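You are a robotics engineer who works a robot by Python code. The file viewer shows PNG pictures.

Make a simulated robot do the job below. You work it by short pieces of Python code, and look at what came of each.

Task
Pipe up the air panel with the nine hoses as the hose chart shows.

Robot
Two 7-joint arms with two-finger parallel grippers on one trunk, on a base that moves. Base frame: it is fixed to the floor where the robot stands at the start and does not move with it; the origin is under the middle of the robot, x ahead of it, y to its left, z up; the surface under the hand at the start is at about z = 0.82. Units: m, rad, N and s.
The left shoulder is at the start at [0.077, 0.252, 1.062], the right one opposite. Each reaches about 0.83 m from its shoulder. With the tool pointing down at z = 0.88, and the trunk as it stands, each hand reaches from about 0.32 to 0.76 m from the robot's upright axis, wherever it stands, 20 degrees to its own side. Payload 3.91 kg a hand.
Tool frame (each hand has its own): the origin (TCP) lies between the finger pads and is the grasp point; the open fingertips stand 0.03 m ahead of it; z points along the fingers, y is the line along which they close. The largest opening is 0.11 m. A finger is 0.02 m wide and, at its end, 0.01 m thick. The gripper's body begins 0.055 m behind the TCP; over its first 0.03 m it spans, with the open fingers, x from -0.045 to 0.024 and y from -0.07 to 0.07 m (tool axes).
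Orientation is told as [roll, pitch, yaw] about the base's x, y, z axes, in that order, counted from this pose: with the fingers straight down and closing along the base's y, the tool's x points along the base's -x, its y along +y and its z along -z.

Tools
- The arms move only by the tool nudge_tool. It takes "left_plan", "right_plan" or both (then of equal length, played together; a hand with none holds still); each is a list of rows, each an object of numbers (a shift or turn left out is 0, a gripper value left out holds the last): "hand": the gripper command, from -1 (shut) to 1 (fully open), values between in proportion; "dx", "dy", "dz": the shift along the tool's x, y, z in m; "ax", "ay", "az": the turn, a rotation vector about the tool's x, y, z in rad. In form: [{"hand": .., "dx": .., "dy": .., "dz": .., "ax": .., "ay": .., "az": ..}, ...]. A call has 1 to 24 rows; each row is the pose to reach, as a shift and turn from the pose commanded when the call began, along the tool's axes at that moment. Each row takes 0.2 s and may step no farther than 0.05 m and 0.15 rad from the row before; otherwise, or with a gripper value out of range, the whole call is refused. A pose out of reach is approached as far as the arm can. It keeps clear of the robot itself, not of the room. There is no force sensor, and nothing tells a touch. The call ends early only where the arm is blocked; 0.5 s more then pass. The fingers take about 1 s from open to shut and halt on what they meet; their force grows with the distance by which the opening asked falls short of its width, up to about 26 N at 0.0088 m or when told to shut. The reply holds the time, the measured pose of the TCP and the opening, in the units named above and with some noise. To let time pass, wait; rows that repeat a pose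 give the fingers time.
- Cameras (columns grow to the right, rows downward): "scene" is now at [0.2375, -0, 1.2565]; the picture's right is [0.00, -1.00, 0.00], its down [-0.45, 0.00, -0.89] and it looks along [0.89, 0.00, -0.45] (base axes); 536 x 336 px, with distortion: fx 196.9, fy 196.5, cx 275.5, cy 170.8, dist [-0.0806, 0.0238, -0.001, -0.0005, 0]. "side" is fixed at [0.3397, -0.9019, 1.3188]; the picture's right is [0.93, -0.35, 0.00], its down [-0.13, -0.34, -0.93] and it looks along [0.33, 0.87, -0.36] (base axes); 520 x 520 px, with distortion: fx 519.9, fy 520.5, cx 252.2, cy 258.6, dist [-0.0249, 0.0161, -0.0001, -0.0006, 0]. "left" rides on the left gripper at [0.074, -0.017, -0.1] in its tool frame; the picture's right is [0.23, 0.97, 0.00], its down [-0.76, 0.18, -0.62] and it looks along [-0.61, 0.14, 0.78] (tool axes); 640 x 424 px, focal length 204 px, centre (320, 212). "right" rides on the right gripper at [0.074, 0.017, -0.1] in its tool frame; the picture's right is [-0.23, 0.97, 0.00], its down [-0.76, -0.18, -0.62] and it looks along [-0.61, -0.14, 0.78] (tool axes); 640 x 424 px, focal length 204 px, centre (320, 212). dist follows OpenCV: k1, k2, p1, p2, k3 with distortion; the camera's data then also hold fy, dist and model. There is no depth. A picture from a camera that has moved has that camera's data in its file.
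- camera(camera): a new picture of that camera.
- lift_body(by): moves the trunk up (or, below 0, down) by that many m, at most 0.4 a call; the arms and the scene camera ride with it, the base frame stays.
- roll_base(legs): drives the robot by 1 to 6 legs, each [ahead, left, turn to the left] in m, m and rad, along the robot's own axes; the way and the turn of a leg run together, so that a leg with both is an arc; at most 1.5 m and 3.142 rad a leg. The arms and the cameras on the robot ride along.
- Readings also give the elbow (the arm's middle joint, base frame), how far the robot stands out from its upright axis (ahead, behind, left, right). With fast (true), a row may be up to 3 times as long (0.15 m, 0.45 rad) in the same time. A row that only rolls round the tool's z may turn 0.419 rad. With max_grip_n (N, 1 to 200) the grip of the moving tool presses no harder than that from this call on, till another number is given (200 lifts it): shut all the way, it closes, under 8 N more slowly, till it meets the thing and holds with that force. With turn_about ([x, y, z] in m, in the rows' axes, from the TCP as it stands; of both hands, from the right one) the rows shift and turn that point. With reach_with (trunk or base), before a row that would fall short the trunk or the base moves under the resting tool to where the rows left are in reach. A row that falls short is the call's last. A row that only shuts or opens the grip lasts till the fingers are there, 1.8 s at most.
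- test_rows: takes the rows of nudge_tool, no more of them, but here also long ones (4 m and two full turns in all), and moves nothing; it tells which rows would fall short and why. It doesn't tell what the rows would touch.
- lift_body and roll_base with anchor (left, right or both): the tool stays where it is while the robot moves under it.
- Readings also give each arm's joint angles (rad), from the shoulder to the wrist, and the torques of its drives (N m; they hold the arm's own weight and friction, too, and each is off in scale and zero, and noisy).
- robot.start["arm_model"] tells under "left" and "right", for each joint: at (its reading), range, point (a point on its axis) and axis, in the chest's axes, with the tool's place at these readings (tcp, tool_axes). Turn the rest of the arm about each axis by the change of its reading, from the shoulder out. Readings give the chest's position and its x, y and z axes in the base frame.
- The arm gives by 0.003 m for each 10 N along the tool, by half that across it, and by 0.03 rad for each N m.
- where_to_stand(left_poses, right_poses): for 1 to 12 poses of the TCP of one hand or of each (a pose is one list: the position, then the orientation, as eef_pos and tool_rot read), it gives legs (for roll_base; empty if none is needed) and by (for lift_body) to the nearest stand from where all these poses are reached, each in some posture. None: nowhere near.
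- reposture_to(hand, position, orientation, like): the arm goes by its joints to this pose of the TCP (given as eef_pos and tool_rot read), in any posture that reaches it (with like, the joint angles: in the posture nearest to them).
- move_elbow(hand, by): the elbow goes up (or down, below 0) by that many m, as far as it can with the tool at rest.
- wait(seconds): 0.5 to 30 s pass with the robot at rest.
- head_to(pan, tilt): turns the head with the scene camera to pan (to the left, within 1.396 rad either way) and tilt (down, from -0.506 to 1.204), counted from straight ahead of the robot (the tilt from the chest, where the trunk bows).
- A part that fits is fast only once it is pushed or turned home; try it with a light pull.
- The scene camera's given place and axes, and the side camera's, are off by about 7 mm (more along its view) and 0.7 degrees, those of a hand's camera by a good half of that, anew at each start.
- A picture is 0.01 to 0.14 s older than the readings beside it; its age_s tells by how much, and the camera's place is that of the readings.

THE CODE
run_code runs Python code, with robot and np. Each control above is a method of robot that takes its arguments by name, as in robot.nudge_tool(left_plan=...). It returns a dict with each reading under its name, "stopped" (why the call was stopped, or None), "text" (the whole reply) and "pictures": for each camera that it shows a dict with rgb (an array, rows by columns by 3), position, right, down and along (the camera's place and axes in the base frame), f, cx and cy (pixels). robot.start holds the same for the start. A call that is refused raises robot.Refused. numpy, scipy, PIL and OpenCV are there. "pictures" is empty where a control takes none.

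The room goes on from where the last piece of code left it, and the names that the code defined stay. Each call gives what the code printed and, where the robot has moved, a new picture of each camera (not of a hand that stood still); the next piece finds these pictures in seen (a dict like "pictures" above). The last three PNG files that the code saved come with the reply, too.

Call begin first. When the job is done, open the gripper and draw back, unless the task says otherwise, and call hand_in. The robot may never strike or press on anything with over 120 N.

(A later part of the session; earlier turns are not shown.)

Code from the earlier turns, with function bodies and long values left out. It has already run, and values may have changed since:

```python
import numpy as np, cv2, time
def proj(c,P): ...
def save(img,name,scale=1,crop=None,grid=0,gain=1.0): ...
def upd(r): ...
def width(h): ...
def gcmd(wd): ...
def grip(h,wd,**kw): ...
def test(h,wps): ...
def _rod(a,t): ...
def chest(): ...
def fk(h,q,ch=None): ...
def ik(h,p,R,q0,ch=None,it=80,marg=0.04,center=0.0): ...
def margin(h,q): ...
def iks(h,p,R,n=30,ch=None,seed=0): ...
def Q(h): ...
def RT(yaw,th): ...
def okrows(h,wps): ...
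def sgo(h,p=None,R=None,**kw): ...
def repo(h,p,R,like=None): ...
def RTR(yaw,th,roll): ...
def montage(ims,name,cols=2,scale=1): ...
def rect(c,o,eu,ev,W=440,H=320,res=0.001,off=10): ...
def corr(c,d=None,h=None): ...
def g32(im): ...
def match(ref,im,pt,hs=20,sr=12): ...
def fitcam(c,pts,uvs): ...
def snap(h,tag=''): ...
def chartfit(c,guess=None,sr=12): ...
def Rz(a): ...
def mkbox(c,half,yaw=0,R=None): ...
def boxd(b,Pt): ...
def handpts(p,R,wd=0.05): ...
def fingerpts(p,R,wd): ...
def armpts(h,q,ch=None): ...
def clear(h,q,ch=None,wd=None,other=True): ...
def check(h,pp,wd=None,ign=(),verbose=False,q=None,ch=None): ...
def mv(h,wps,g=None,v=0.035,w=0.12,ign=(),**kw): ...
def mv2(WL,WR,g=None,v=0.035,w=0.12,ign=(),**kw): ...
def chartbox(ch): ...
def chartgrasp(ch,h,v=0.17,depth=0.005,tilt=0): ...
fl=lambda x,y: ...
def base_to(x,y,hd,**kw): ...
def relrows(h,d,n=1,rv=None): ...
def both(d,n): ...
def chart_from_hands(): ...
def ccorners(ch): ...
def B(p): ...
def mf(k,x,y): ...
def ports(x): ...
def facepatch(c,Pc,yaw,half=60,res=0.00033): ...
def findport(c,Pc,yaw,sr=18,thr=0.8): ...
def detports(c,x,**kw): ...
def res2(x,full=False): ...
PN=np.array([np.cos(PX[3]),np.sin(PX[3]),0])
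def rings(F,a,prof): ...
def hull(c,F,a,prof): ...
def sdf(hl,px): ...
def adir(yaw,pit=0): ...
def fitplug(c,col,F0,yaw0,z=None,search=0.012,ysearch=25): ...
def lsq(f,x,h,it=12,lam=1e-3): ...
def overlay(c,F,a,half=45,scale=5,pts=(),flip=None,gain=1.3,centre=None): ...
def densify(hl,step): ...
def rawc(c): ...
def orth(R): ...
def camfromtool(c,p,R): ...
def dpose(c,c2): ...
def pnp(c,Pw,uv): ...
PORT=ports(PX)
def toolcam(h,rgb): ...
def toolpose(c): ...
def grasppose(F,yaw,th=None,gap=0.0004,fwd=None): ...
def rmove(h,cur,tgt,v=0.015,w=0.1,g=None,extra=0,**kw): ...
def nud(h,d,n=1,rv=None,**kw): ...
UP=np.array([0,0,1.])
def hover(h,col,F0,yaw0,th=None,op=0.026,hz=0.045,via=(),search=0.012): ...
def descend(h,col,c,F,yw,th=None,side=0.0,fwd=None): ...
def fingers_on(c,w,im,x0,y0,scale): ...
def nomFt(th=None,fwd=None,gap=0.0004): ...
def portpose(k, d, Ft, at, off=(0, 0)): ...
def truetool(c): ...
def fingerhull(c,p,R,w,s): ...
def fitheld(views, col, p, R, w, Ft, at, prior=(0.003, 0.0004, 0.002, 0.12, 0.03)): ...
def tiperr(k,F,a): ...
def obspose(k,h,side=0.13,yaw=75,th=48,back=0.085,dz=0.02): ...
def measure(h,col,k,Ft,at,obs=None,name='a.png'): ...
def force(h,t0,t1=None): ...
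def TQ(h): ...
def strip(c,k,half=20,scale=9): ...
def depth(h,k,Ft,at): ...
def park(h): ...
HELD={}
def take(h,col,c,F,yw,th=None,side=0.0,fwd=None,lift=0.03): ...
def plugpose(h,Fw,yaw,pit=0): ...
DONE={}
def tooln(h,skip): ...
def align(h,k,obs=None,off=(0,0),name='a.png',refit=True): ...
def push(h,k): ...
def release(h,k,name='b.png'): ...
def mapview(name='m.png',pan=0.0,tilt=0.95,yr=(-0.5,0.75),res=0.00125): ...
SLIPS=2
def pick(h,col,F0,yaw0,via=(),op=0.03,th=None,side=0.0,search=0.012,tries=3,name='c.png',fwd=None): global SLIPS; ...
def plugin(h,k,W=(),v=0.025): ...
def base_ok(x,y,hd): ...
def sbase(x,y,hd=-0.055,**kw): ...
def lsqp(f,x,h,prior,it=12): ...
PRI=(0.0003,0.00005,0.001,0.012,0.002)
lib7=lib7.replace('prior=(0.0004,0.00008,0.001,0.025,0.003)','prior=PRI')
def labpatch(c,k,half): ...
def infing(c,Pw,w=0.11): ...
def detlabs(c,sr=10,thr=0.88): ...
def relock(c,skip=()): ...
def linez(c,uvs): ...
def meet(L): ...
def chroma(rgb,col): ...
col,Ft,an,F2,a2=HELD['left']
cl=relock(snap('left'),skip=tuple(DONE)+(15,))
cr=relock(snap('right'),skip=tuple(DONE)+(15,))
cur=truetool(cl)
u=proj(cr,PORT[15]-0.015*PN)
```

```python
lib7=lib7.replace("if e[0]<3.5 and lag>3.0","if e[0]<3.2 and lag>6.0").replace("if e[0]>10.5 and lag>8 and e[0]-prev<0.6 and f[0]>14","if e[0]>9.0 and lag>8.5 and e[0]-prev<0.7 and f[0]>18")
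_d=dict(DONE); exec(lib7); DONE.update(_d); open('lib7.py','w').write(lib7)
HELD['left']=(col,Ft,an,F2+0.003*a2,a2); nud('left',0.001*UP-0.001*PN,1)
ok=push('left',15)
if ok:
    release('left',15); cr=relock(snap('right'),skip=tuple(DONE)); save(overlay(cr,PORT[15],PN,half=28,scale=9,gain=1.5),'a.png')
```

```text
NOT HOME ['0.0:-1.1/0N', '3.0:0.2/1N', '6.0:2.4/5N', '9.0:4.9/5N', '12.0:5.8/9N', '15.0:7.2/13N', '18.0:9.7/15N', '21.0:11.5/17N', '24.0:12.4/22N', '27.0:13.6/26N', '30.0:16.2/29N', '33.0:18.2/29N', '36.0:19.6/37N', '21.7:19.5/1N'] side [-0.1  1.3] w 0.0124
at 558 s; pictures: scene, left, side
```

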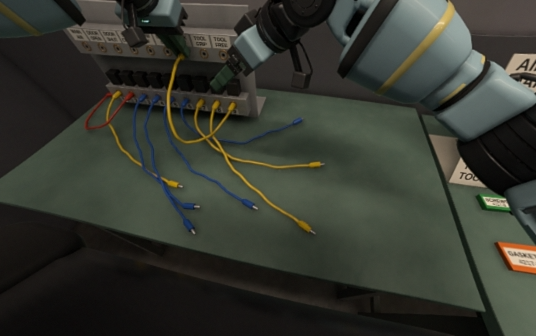

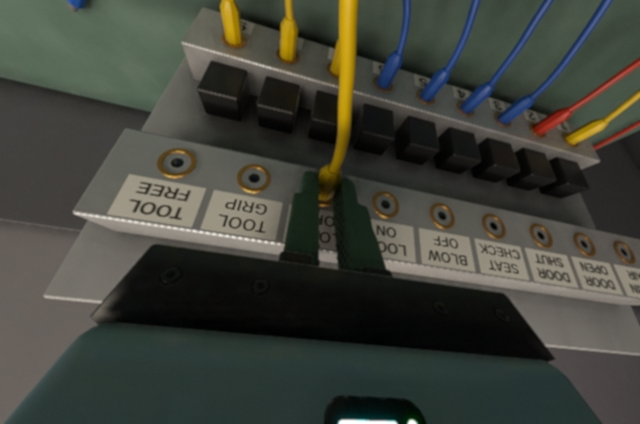

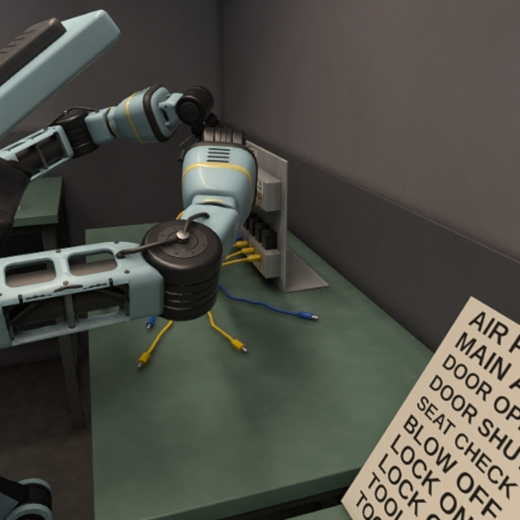

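```python
def pulltest(h,k,n=4):
    col,Ft,an,F2,a2=HELD[h]; t0=TQ(h); log=[]; pull=0
    for i in range(n+1):
        if i: nud(h,-0.0015*PN,1); pull+=0.0015
        c,cur=tooln(h,tuple(DONE)+(k,)); e=1000*tiperr(k,cur[0]+cur[1]@F2,cur[1]@a2); f=force(h,t0); log.append((round(e[0],1),round(f[0],1)))
        if f[0]<-5: break
    nud(h,(pull-0.001)*PN,1); print(log)
pulltest('left',15)
release('left',15); cr=relock(snap('right'),skip=tuple(DONE)); u=proj(cr,PORT[15]-0.008*PN)
montage([overlay(cr,PORT[15],PN,half=28,scale=9,gain=1.5),save(cr,None,9,(int(u[0]-28),int(u[1]-28),int(u[0]-28)+56,int(u[1]-28)+56),gain=1.5)[::-1,::-1]],'a.png')
```

```text
[(np.float64(19.5), np.float64(0.0)), (np.float64(19.4), np.float64(-4.2)), (np.float64(19.3), np.float64(-8.0))]
at 562 s; pictures: scene, left, side, b.png, a.png
```

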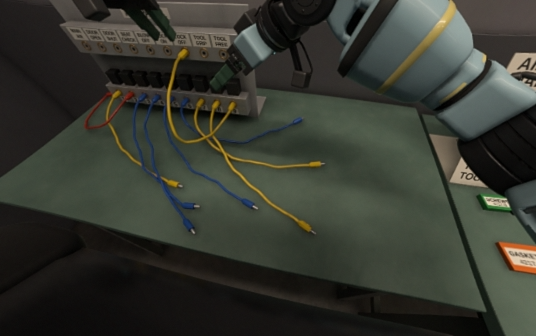

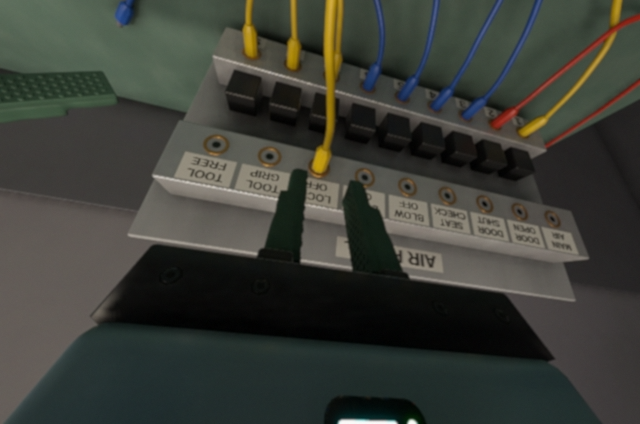

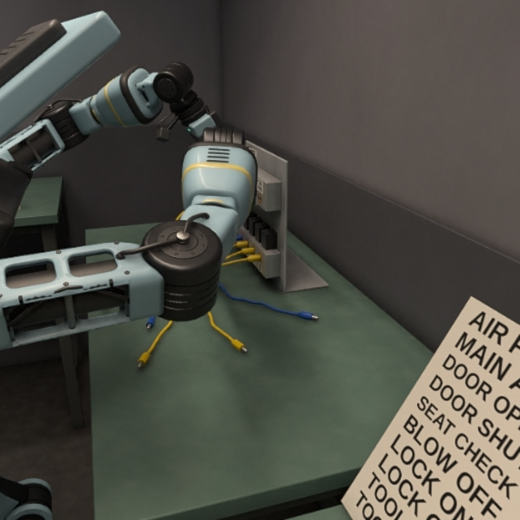

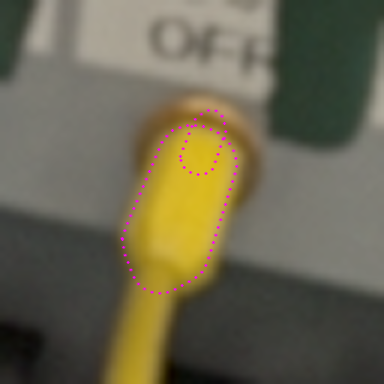

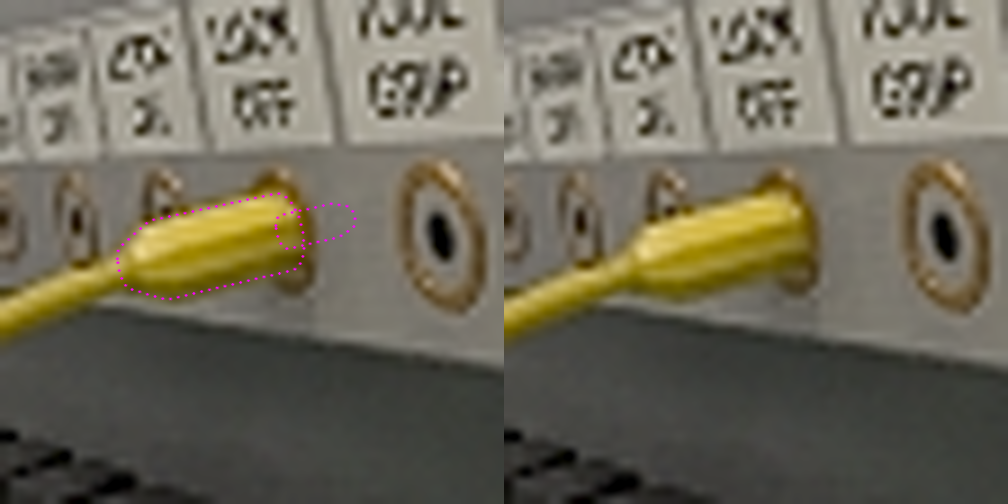

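```python
lib7=lib7.replace("        if f[0]>30 or lag>16: break","        if e[0]>10.5 and f[0]>22: ok=True; break\n        if f[0]>30 or lag>16: break")
_d=dict(DONE); exec(lib7); DONE.update(_d); open('lib7.py','w').write(lib7)
mv('right',[(np.array([0.58,-0.12,1.08]),RT(50,40)),(B([0.42,-0.40,1.05]),RT(25,35))])
pick('left','Y',[0.423,-0.118],-122,via=[(np.array([0.56,0.17,1.13]),RT(-30,30)),(np.array([0.48,-0.02,1.06]),RT(-90,30)),(np.array([0.44,-0.09,0.95]),RT(-118,30))],op=0.03)
mv('left',[plugpose('left',[0.47,-0.10,0.95],-100),plugpose('left',[0.54,-0.02,1.02],-55),plugpose('left',[0.61,0.08,1.04],-15),portpose(17,0.07,*HELD['left'][1:3])],v=0.025,w=0.1); print(width('left'))
plugin('left',17)
```

```text
plug [ 0.4176 -0.1184  0.8278] -119.0 err 0.22 q [ 2.1    0.548 -1.585  2.066  1.845 -1.122 -0.627]
plug [ 0.4184 -0.116   0.8278] -119.3 err 0.17
at [ 0.0009  0.0002 -0.0003] [ 0.0038  0.0003 -0.0016] dtorque [-0.49 -0.81 -0.13 -0.22 -0.07  0.12 -0.01]
width 0.013 0.013
by the table [-0.9 -0.4]
own fit [ 0.2  0.   0.2 -1.1 -0. ] 0.07 [78]
0.0129
own fit [-0.   0.   0.1  0.2  0. ] 0.12 [78]
tip mm (in,right,up) [-11.2   1.2   1.7] lock (5, 0)
tip mm (in,right,up) [-4.1 -0.9 -0.2] lock (4, 0)
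tip mm (in,right,up) [-4.7  0.3 -0.1]
HOME ['0.0:-4.6/0N', '3.0:-1.7/1N', '6.0:1.2/1N', '9.0:3.3/5N', '12.0:6.9/5N', '15.0:7.9/9N', '18.0:9.1/13N', '21.0:12.9/12N', '24.0:13.2/16N', '27.0:13.2/23N', '18.8:13.1/7N', '17.3:12.9/3N', '15.8:13.0/-1N', '14.3:12.8/-5N'] side [-0.2  0.3] w 0.0129
at 597 s; pictures: scene, right, left, side, c.png, a.png, b.png
```

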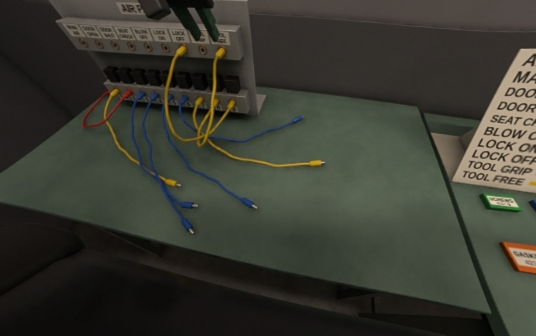

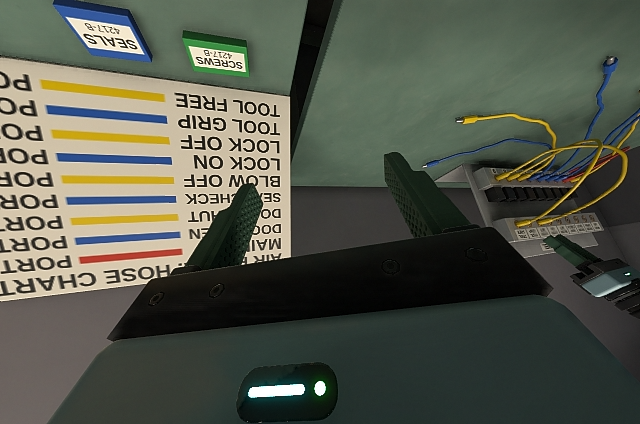

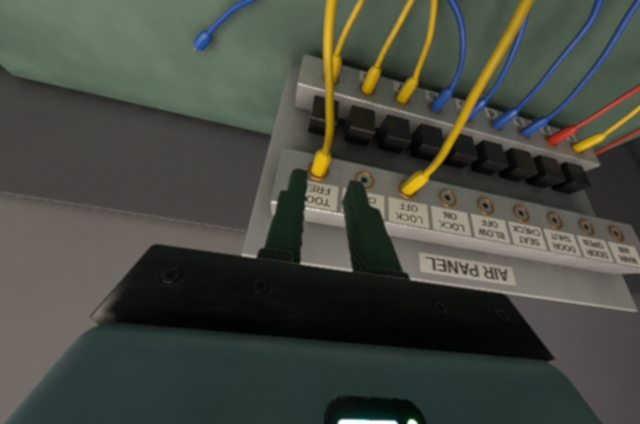

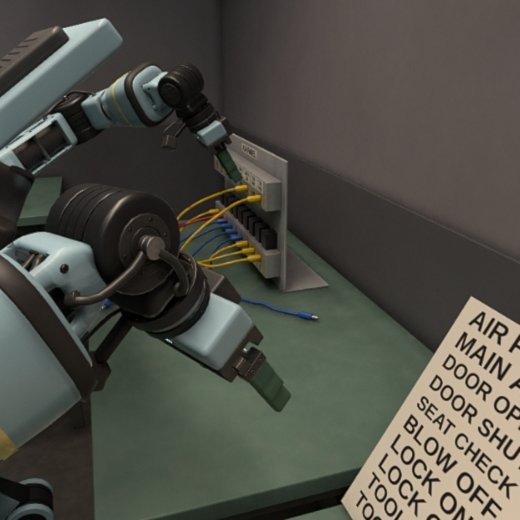

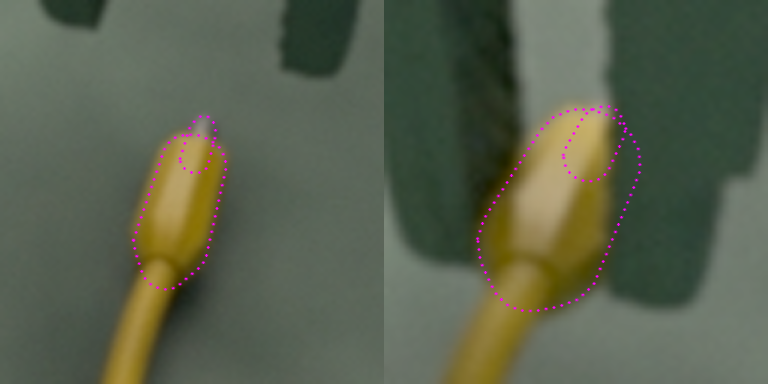

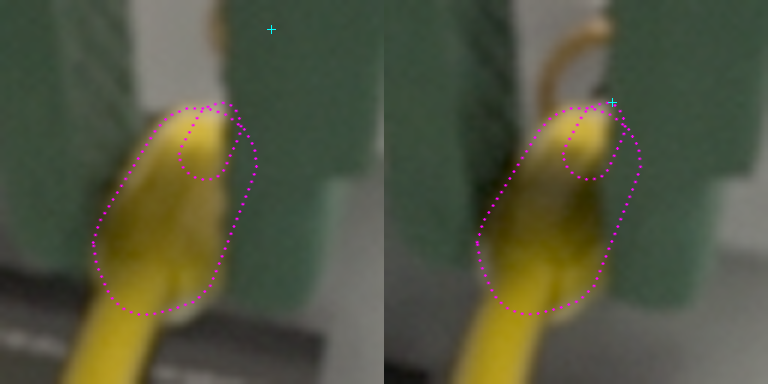

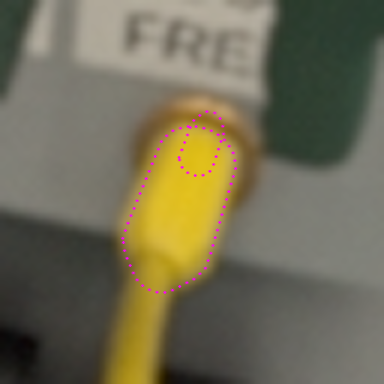

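```python
mv('left',(np.array([0.56,0.1,1.13]),RT(-30,30)))
sbase(0.0,-0.04)
pick('left','Y',[0.604,-0.135],-78,via=[(np.array([0.55,-0.09,1.06]),RT(-70,30)),(np.array([0.59,-0.11,0.95]),RT(-78,30))],op=0.03)
mv('left',[plugpose('left',[0.52,-0.11,0.93],-85),plugpose('left',[0.44,-0.02,0.98],-85),plugpose('left',[0.42,0.12,1.0],-70)],v=0.025,w=0.1); s1=snap('side')
mv('left',[plugpose('left',[0.44,0.27,1.0],-45),plugpose('left',[0.53,0.35,1.03],-15),portpose(13,0.08,*HELD['left'][1:3])],v=0.025,w=0.1); print(width('left'))
s2=snap('scene'); save(s2,'a.png',4,(20,0,300,220),gain=1.2)
```

```text
base [-0.0053, -0.0407, -0.055] None head pan, tilt: [0.201, 0.949]
plug [ 0.6002 -0.1353  0.8278] -73.3 err 0.18 q [ 2.101  0.262 -1.562  1.319  1.693 -1.065 -0.286]
plug [ 0.6002 -0.1357  0.8278] -75.8 err 0.24
at [0.     0.0008 0.002 ] [ 0.001   0.0018 -0.0009] dtorque [-1.58 -0.16 -1.48  0.12 -0.03 -0.46 -0.02]
width 0.0127 0.0126
by the table [ 1. -2.]
own fit [ 0.4  0.1  0.9 -0.4 -0. ] 0.08 [73]
0.0126
at 616 s; pictures: scene, right, left, side, c.png, a.png
```

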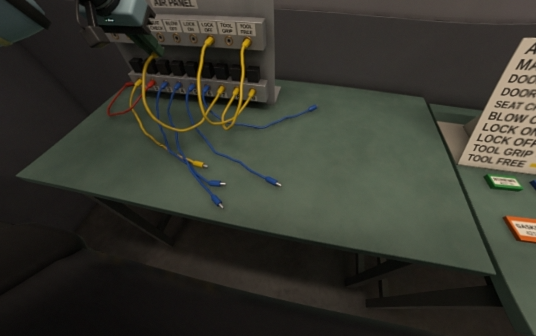

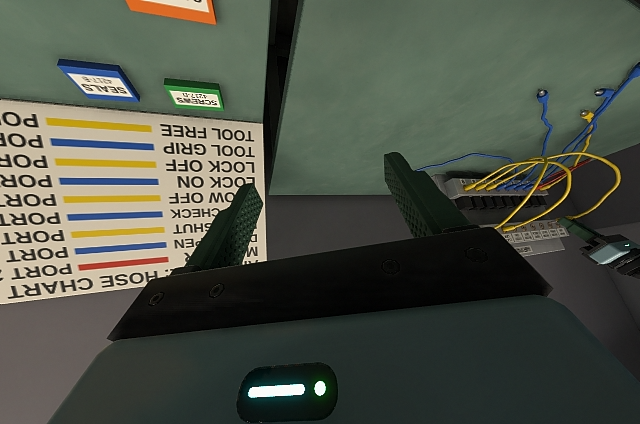

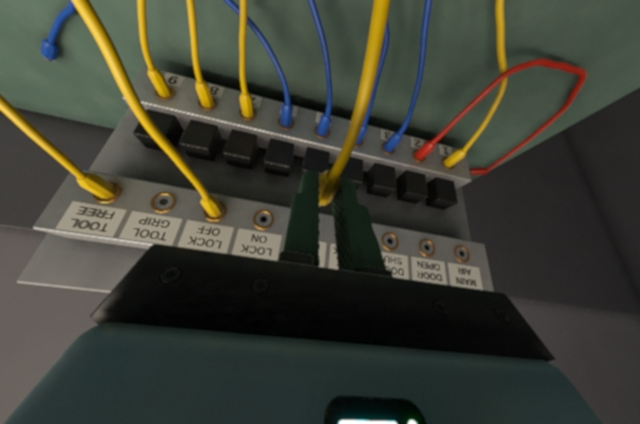

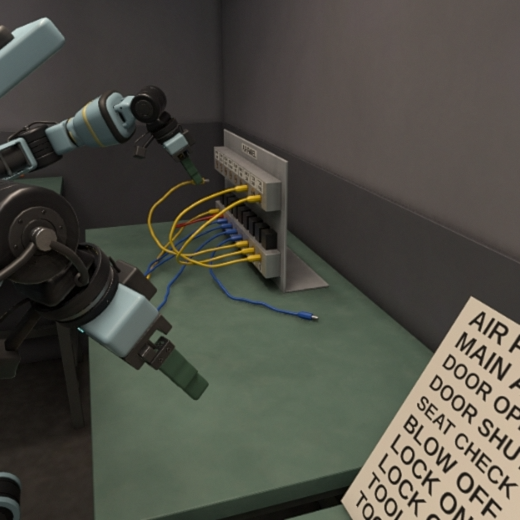

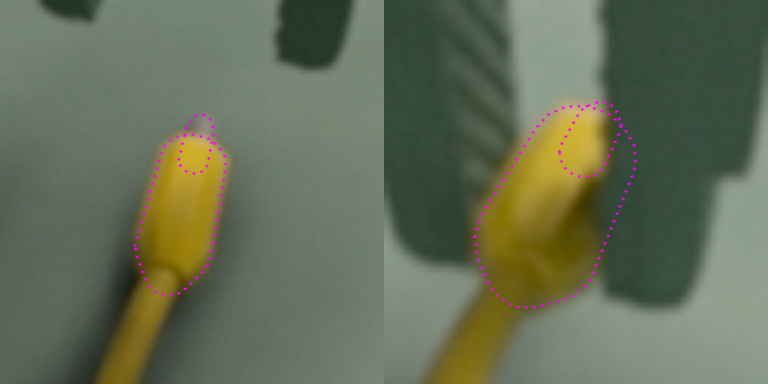

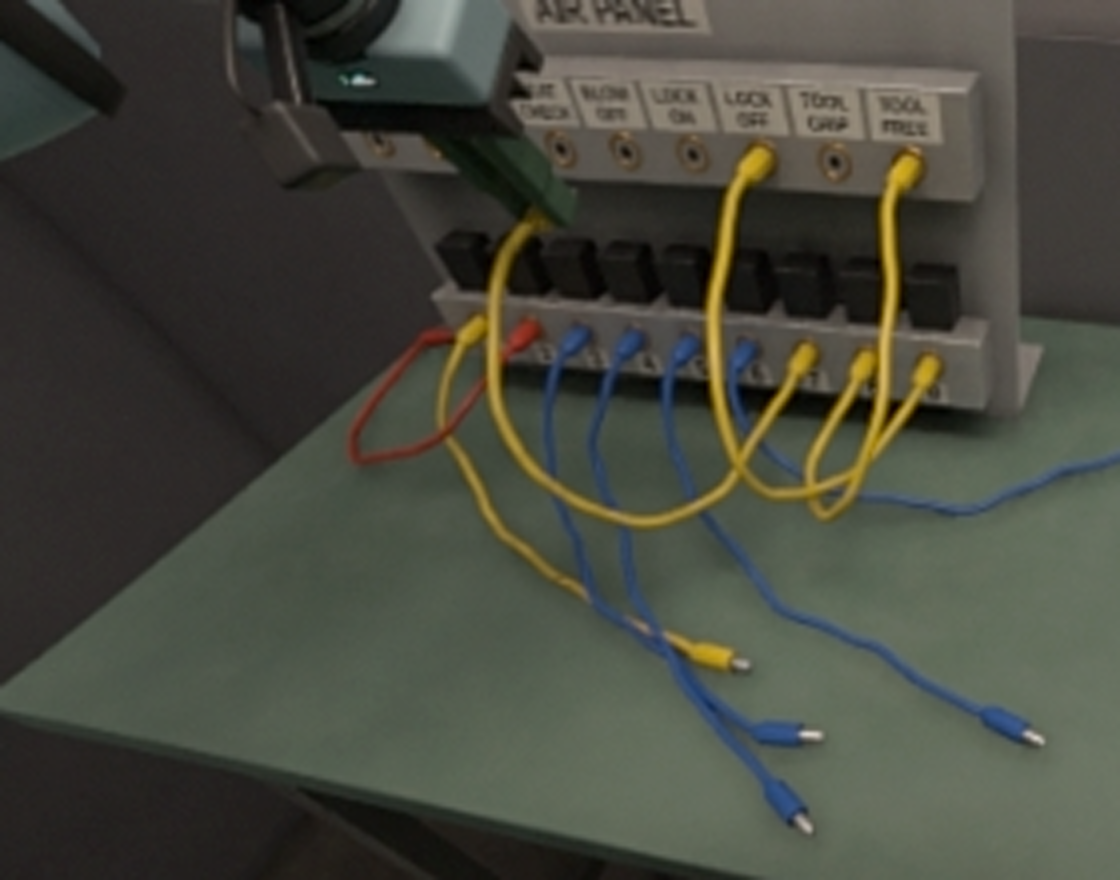

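```python
plugin('left',13)
```

```text
own fit [-0.   0.   0.9  0.3  0. ] 0.22 [75]
tip mm (in,right,up) [-10.3  -0.8  -2.1] lock (5, 0)
tip mm (in,right,up) [-2.9  0.2  0.9] lock (5, 0)
tip mm (in,right,up) [-3.1 -0.1  0.2]
HOME ['0.0:-3.1/0N', '3.0:-0.7/0N', '6.0:1.4/0N', '9.0:3.2/2N', '12.0:7.0/2N', '15.0:7.6/5N', '18.0:9.4/10N', '21.0:12.5/10N', '24.0:14.0/13N', '27.0:14.1/20N', '18.1:14.0/3N', '16.6:14.0/-3N', '15.1:13.9/-6N'] side [-0.2 -0.4] w 0.0126
at 629 s; pictures: scene, left, side, a.png, b.png
```

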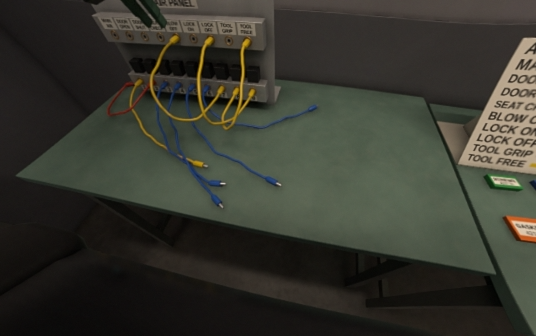

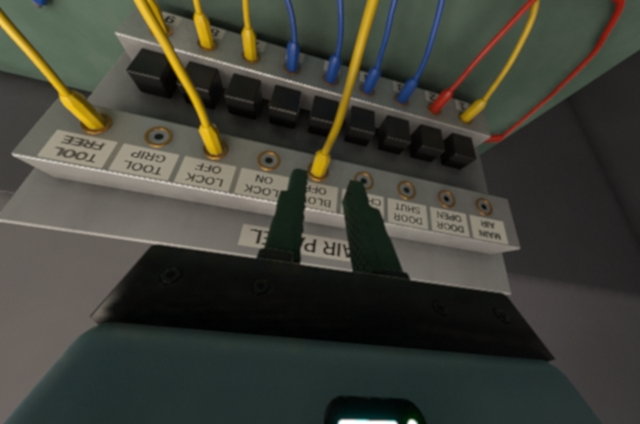

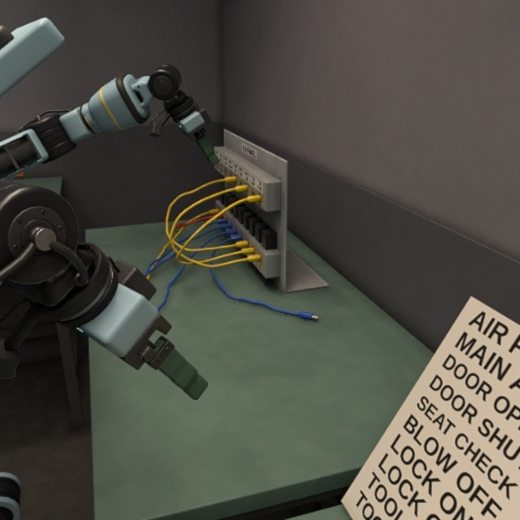

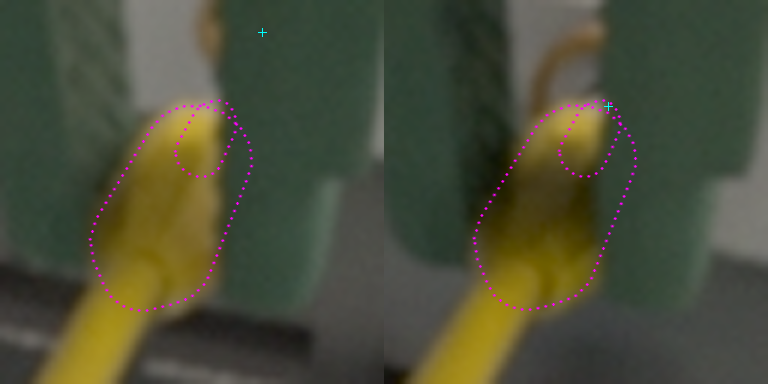

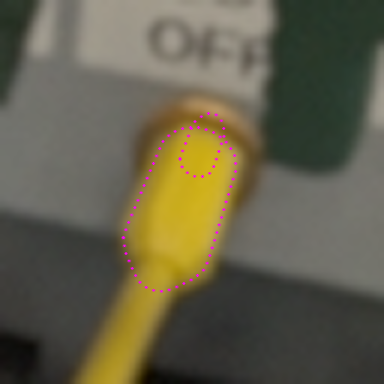

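```python
mv('left',[(np.array([0.56,0.35,1.13]),RT(-10,30)),(B([0.48,0.40,1.12]),RT(-15,35))])
mv('right',(B([0.47,-0.33,1.05]),RT(10,35)))
sbase(0.06,0.12)
pick('right','B',[0.779,-0.071],-45,via=[(np.array([0.66,-0.16,1.0]),RT(-20,30)),(np.array([0.75,-0.09,0.95]),RT(-40,30))],op=0.03,search=0.015)
mv('right',[plugpose('right',[0.70,-0.10,0.90],-45),plugpose('right',[0.61,-0.07,0.95],-45)],v=0.025,w=0.1)
sbase(-0.03,0.14)
W=[plugpose('right',[0.47,0.03,1.0],-45),plugpose('right',[0.46,0.12,1.04],-30),plugpose('right',[0.50,0.18,1.07],-10),plugpose('right',[0.60,0.183,1.06],-3)]
print(test('right',W))
```

```text
base [0.0603, 0.1181, -0.053] None head pan, tilt: [0.201, 0.949]
plug [ 0.7729 -0.0723  0.8278] -47.6 err 0.17 q [ 1.984  0.159 -1.325  1.014  0.81  -1.667  1.503]
plug [ 0.7733 -0.0714  0.8278] -48.4 err 0.14
at [-0.0011 -0.0006  0.0013] [-0.0004  0.0024  0.0003] dtorque [-0.13  1.19 -0.1   0.59  0.11 -0.12  0.06]
width 0.0132 0.0132
by the table [ 1.2 -1.8]
own fit [ 0.3 -0.   0.4 -0.8  0. ] 0.23 [100]
base [-0.0282, 0.1409, -0.053] None head pan, tilt: [0.201, 0.949]
every row is in reach
at 645 s; pictures: scene, right, left, side, c.png
```

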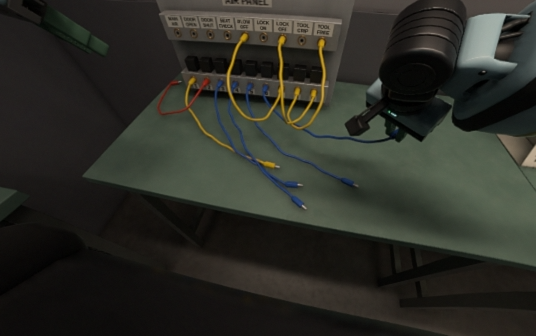

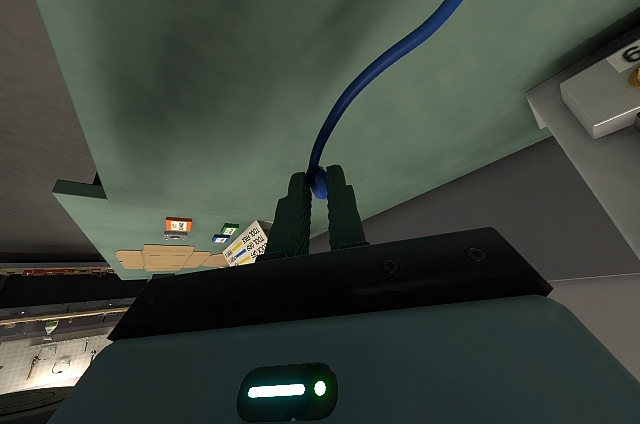

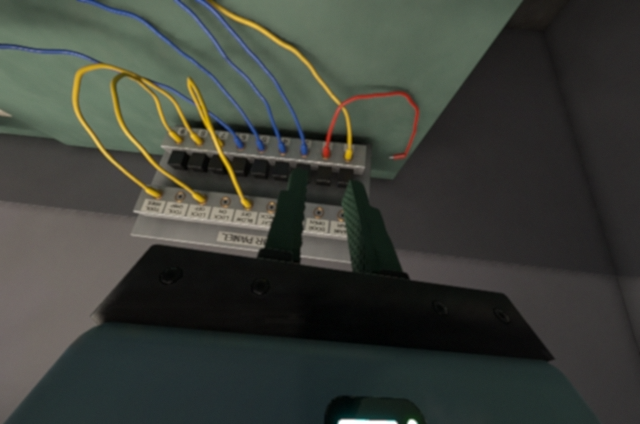

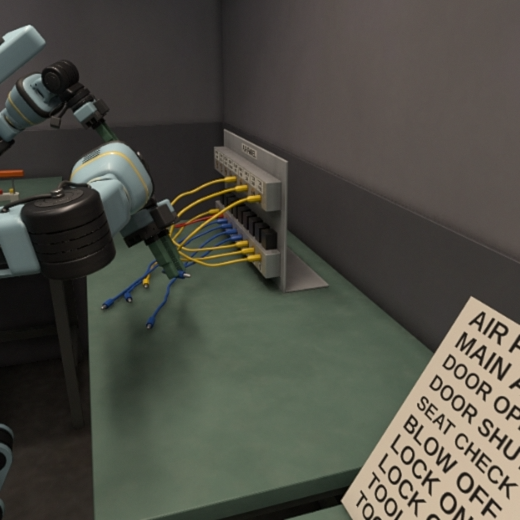

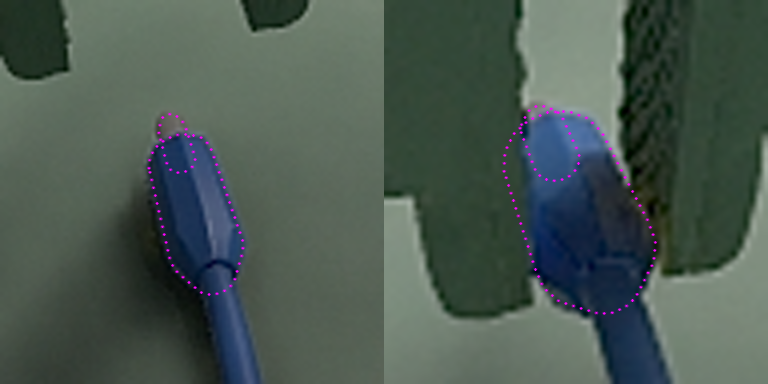

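```python
mv('right',W,v=0.025,w=0.1); print(width('right'))
cl=snap('left'); save(cl['rgb'][:230,40:440][::-1,::-1],'a.png',2.5,gain=1.3)
```

```text
0.0132
at 649 s; pictures: scene, right, side, a.png
```

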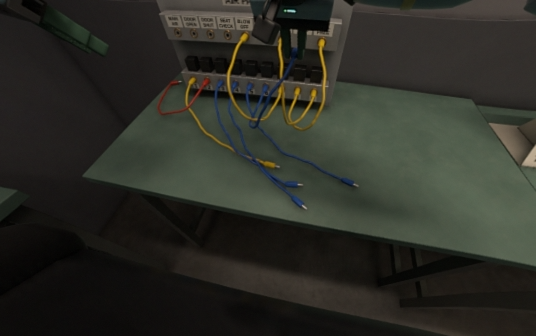

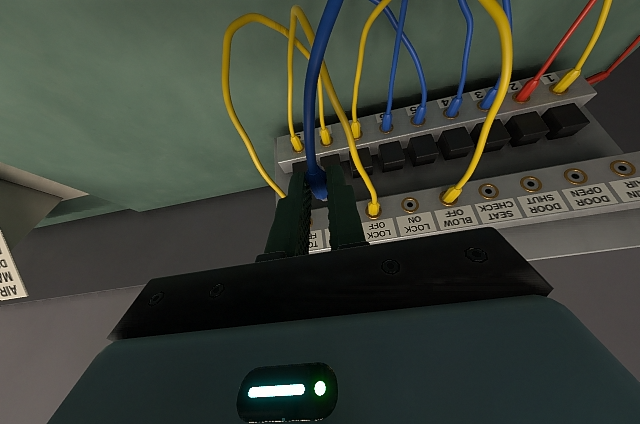

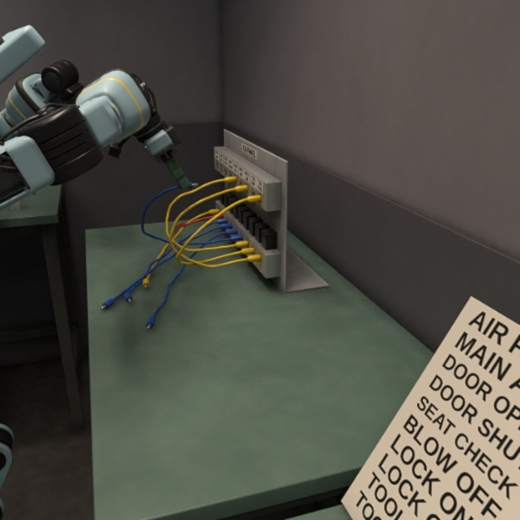

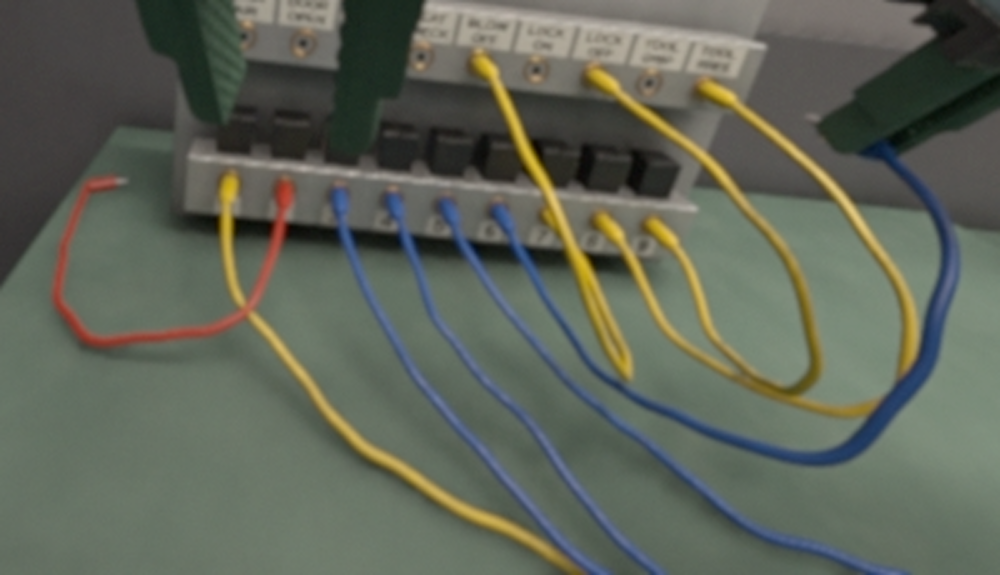

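```python
sbase(0.035,0.14)
plugin('right',16)
```

```text
base [0.0389, 0.1396, -0.055] None head pan, tilt: [0.201, 0.949]
own fit [-0.  -0.   0.1 -0.  -0. ] 0.15 [103]
tip mm (in,right,up) [-11.5  -1.4  -2.5] lock (2, 0)
tip mm (in,right,up) [-4.6 -0.5  1.3] lock (2, 0)
tip mm (in,right,up) [-4.4  0.8  1.4]
NOT HOME ['0.0:-4.4/0N', '3.0:-2.2/-0N', '6.0:1.6/0N', '9.0:2.6/2N', '12.0:5.4/4N', '15.0:7.6/7N', '18.0:8.8/8N', '21.0:9.0/9N', '24.0:9.0/9N', '27.0:9.0/9N', '30.0:9.0/9N', '14.4:-2.1/-2N'] side [0.1 0.7] w 0.0132
at 661 s; pictures: scene, right, left, side, a.png
```

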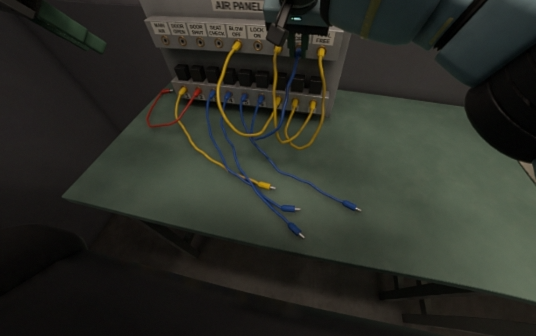

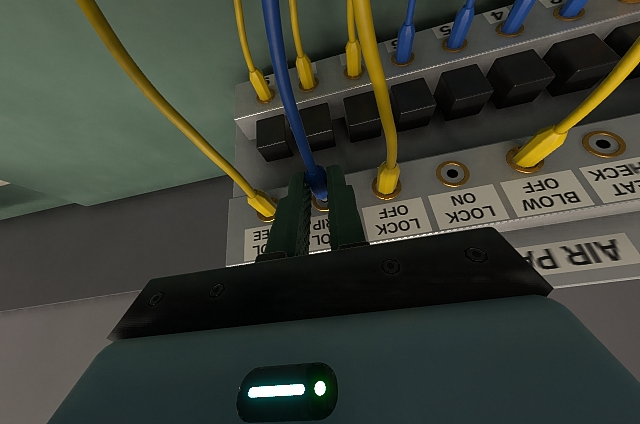

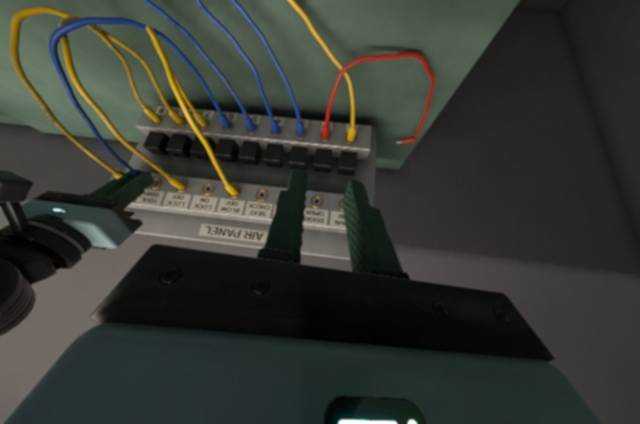

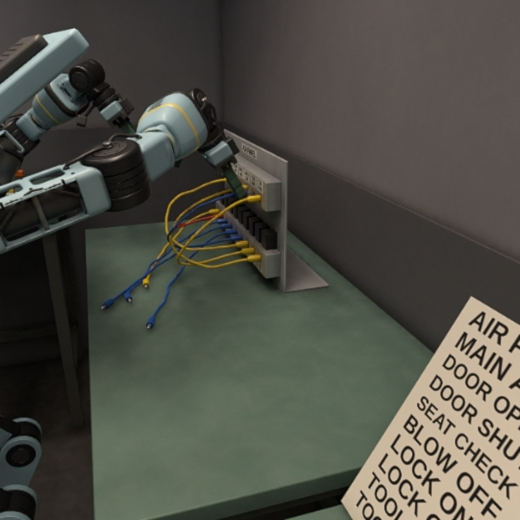

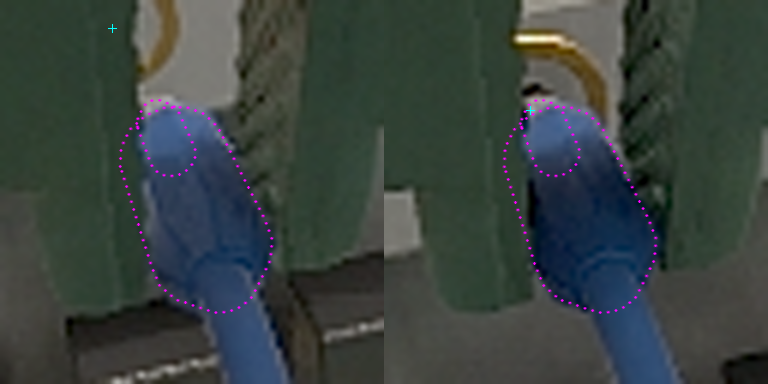

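```python
print(Q('right')); print(test('right',[portpose(16,-0.012,*HELD['right'][1:3])])[:250])
nud('right',-0.10*PN+0.02*UP,5); sbase(0.105,0.15)
def plugin(h,k,W=(),v=0.025):
    if not okrows(h,list(W)+[portpose(k,0.055,*HELD[h][1:3]),portpose(k,-0.016,*HELD[h][1:3])]): raise RuntimeError('no reach')
    mv(h,list(W)+[portpose(k,0.055,*HELD[h][1:3])],v=v,w=0.1)
    if not 0.0115<width(h)<0.0155: raise RuntimeError('lost the plug')
    align(h,k,name='a.png'); ok=push(h,k)
    if ok: release(h,k)
    return ok
plugin('right',16)
```

```text
[ 2.342 -0.15  -1.403  0.887  1.204 -1.539  1.023]
right hand would fall short: row 1 (row 1: the arm would meet the robot's body; short by 0.012 m and 0.0 rad; the last pose is in reach with the trunk moved by 0.05 m; with reach_with the robot looks for a place from which the rows are in reach)
base [0.1005, 0.151, -0.051] None head pan, tilt: [0.201, 0.949]
own fit [ 0.  -0.   0.3 -0.1 -0. ] 0.23 [103]
tip mm (in,right,up) [-11.2  -0.1   1.4] lock (2, 0)
tip mm (in,right,up) [-5.1  0.4  0.2] lock (2, 0)
HOME ['0.0:-5.1/0N', '3.0:-0.7/-0N', '6.0:1.3/0N', '9.0:2.9/2N', '12.0:5.1/3N', '15.0:7.5/6N', '18.0:8.3/9N', '21.0:12.3/9N', '24.0:12.8/12N', '27.0:13.9/18N', '30.0:13.4/25N', '19.5:14.5/2N', '18.0:14.6/-0N', '16.5:13.6/-6N'] side [-0.1 -0.4] w 0.0132
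at 676 s; pictures: scene, right, left, side, a.png, b.png
```

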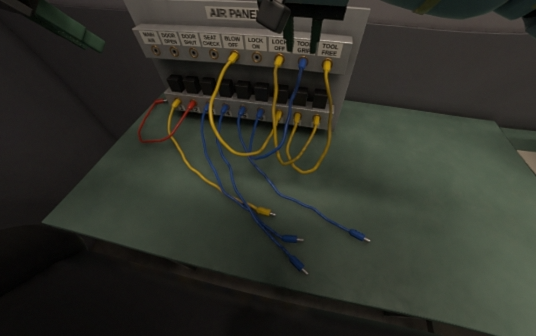

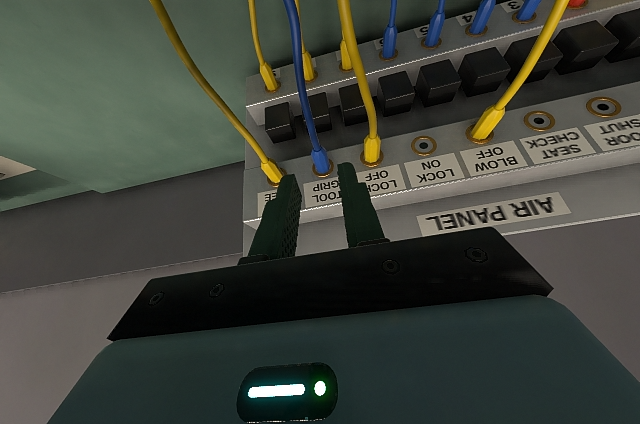

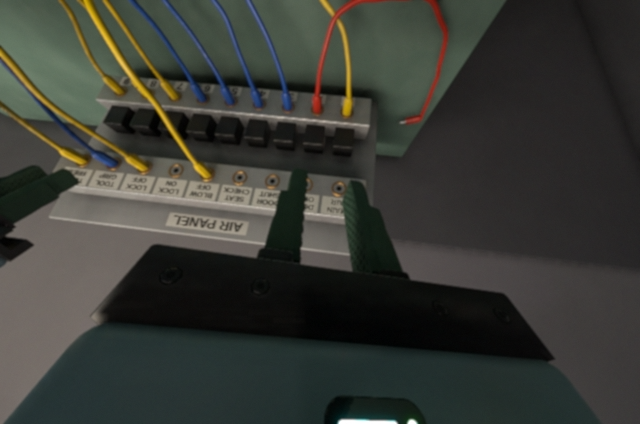

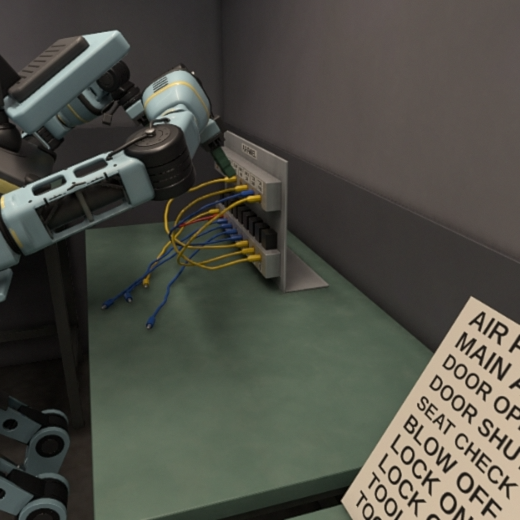

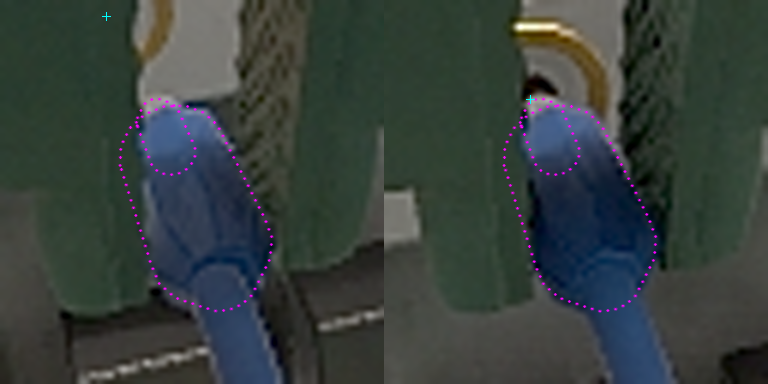

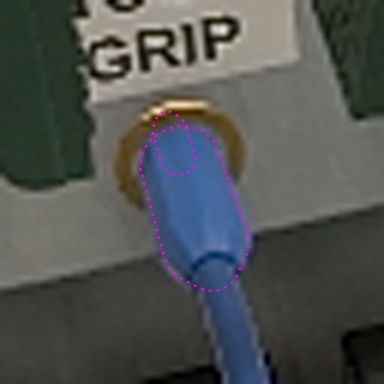

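```python
mv('right',[(np.array([0.62,0.0,1.13]),RT(10,30)),(B([0.44,-0.38,1.06]),RT(25,35))])
sbase(0.0,0.02)
pick('left','B',[0.461,0.013],-113,via=[(np.array([0.46,0.22,1.12]),RT(-60,30)),(np.array([0.43,0.03,1.05]),RT(-100,30)),(np.array([0.45,0.02,0.94]),RT(-112,30))],op=0.03)
mv('left',[plugpose('left',[0.43,0.04,0.96],-100),plugpose('left',[0.42,0.17,1.02],-65),plugpose('left',[0.48,0.27,1.07],-25),plugpose('left',[0.61,0.283,1.065],-3)],v=0.025,w=0.1); print(width('left'))
cr=snap('right'); save(snap('scene'),'a.png',4,(60,0,340,220),gain=1.2)
```

```text
base [-0.0007, 0.0267, -0.048] None head pan, tilt: [0.201, 0.949]
plug [0.4569 0.0161 0.8278] -112.4 err 0.11 q [ 1.955  0.557 -1.368  1.81   1.792 -1.312 -0.717]
plug [0.4544 0.013  0.8278] -112.6 err 0.09
at [0.0003 0.0009 0.0002] [ 0.0023  0.0009 -0.0009] dtorque [-1.75  0.65 -1.74  0.04 -0.23 -0.29 -0.09]
width 0.0127 0.0003
by the table [ 1.2 -0.2]
Traceback (most recent call last):
  File "code93", line 4, in <module>
    pick('left','B',[0.461,0.013],-113,via=[(np.array([0.46,0.22,1.12]),RT(-60,30)),(np.array([0.43,0.03,1.05]),RT(-100,30)),(np.array([0.45,0.02,0.94]),RT(-112,30))],op=0.03)
    ~~~~^^^^^^^^^^^^^^^^^^^^^^^^^^^^^^^^^^^^^^^^^^^^^^^^^^^^^^^^^^^^^^^^^^^^^^^^^^^^^^^^^^^^^^^^^^^^^^^^^^^^^^^^^^^^^^^^^^^^^^^^^^^^^^^^^^^^^^^^^^^^^^^^^^^^^^^^^^^^^^^^^^^^^^^
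  File "code60", line 8, in pick
    im=take(h,col,c,F,yw,th=th,side=side,fwd=fwd)
  File "code54", line 8, in take
    Ft=Fn+0.6*d; p4,R4=toolpose(c4); F1,a1,x,e,n=fitheld([c4],col,p4,R4,width(h),Ft,an,prior=(0.001,0.0003,0.001,0.05,0.01))
                                                 ~~~~~~~^^^^^^^^^^^^^^^^^^^^^^^^^^^^^^^^^^^^^^^^^^^^^^^^^^^^^^^^^^^^^^^^^^^^
  File "code64", line 5, in lsqp
    r=f(x); w=1/np.sqrt(1+(r/0.35)**2); J=np.stack([(f(x+np.eye(len(x))[i]*h[i])-f(x-np.eye(len(x))[i]*h[i]))/2 for i in range(len(x))],1)*w[:,None]
ValueError: need at least one array to concatenate
at 691 s; pictures: scene, right, left, side
```

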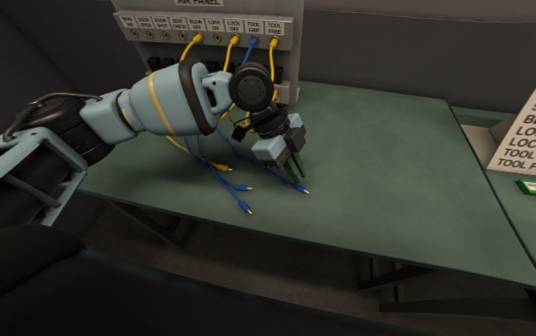

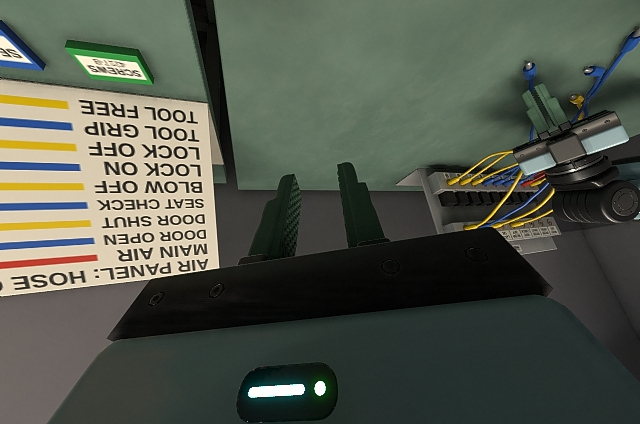

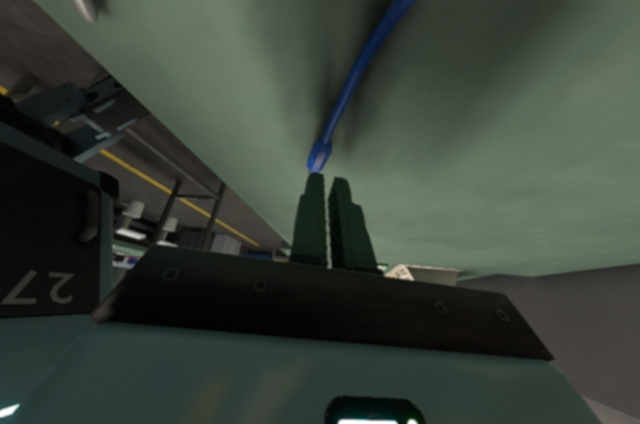

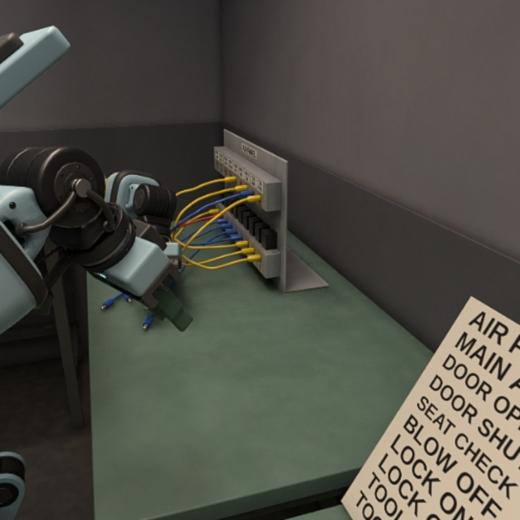

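```python
SLIPS+=1
def take(h,col,c,F,yw,th=None,side=0.0,fwd=None,lift=0.03):
    c2,F,yw=descend(h,col,c,F,yw,th,side,fwd)
    w=grip(h,0.0); upd(robot.wait(seconds=0.5)); c3=snap(h,'gripped'); p3,R3=toolpose(c3)
    nud(h,[0,0,0.006],2); nud(h,[0,0,lift-0.006],4); upd(robot.wait(seconds=0.5)); c4=snap(h,'lifted'); print('width',w,width(h))
    if not 0.0115<width(h)<0.0155: raise RuntimeError('bad grip')
    Fn,an=nomFt(th,fwd); Ft=R3.T@(F-p3); Ft[1]=0; ut=np.cross(an,[0,1.,0]); d=Ft-Fn; print('by the table',(1000*np.array([d@an,d@ut])).round(1))
    Ft=Fn+0.6*d; p4,R4=toolpose(c4); F1,a1,x,e,n=fitheld([c4],col,p4,R4,width(h),Ft,an,prior=PRI)
    print('own fit',np.r_[x[:3]*1000,np.degrees(x[3:])].round(1),round(e,2),n)
    HELD[h]=(col,Ft,an,F1,a1)
    return overlay(c4,p4+R4@F1,R4@a1,half=32,scale=6,gain=1.6)
grip('left',0.03); nud('left',[0,0,0.015],1); c=snap('left'); F,yw,e=fitplug(c,'B',[0.455,0.014],np.radians(-112),search=0.02,ysearch=30); print(F,np.degrees(yw),e)
pick('left','B',F,np.degrees(yw),op=0.03)
mv('left',[plugpose('left',[0.43,0.04,0.96],-100),plugpose('left',[0.42,0.17,1.02],-65),plugpose('left',[0.48,0.27,1.07],-25),plugpose('left',[0.61,0.283,1.065],-3)],v=0.025,w=0.1); print(width('left'))
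save(snap('scene'),'a.png',4,(60,0,340,220),gain=1.2)
```

```text
[0.4487 0.0133 0.8278] -115.16532640127738 0.11115838003272027
plug [0.4495 0.0159 0.8278] -115.9 err 0.11 q [ 1.946  0.559 -1.36   1.833  1.792 -1.323 -0.728]
plug [0.4499 0.0165 0.8278] -116.2 err 0.13
at [ 0.0026  0.0014 -0.0005] [ 0.0041  0.0016 -0.0008] dtorque [-0.35  0.09 -0.29 -0.08 -0.08 -0.1  -0.02]
width 0.0126 0.0126
by the table [2.4 0.1]
own fit [-0.   0.  -0.5 -0.2 -0. ] 0.24 [71]
0.0126
at 704 s; pictures: scene, left, side, c.png, a.png
```

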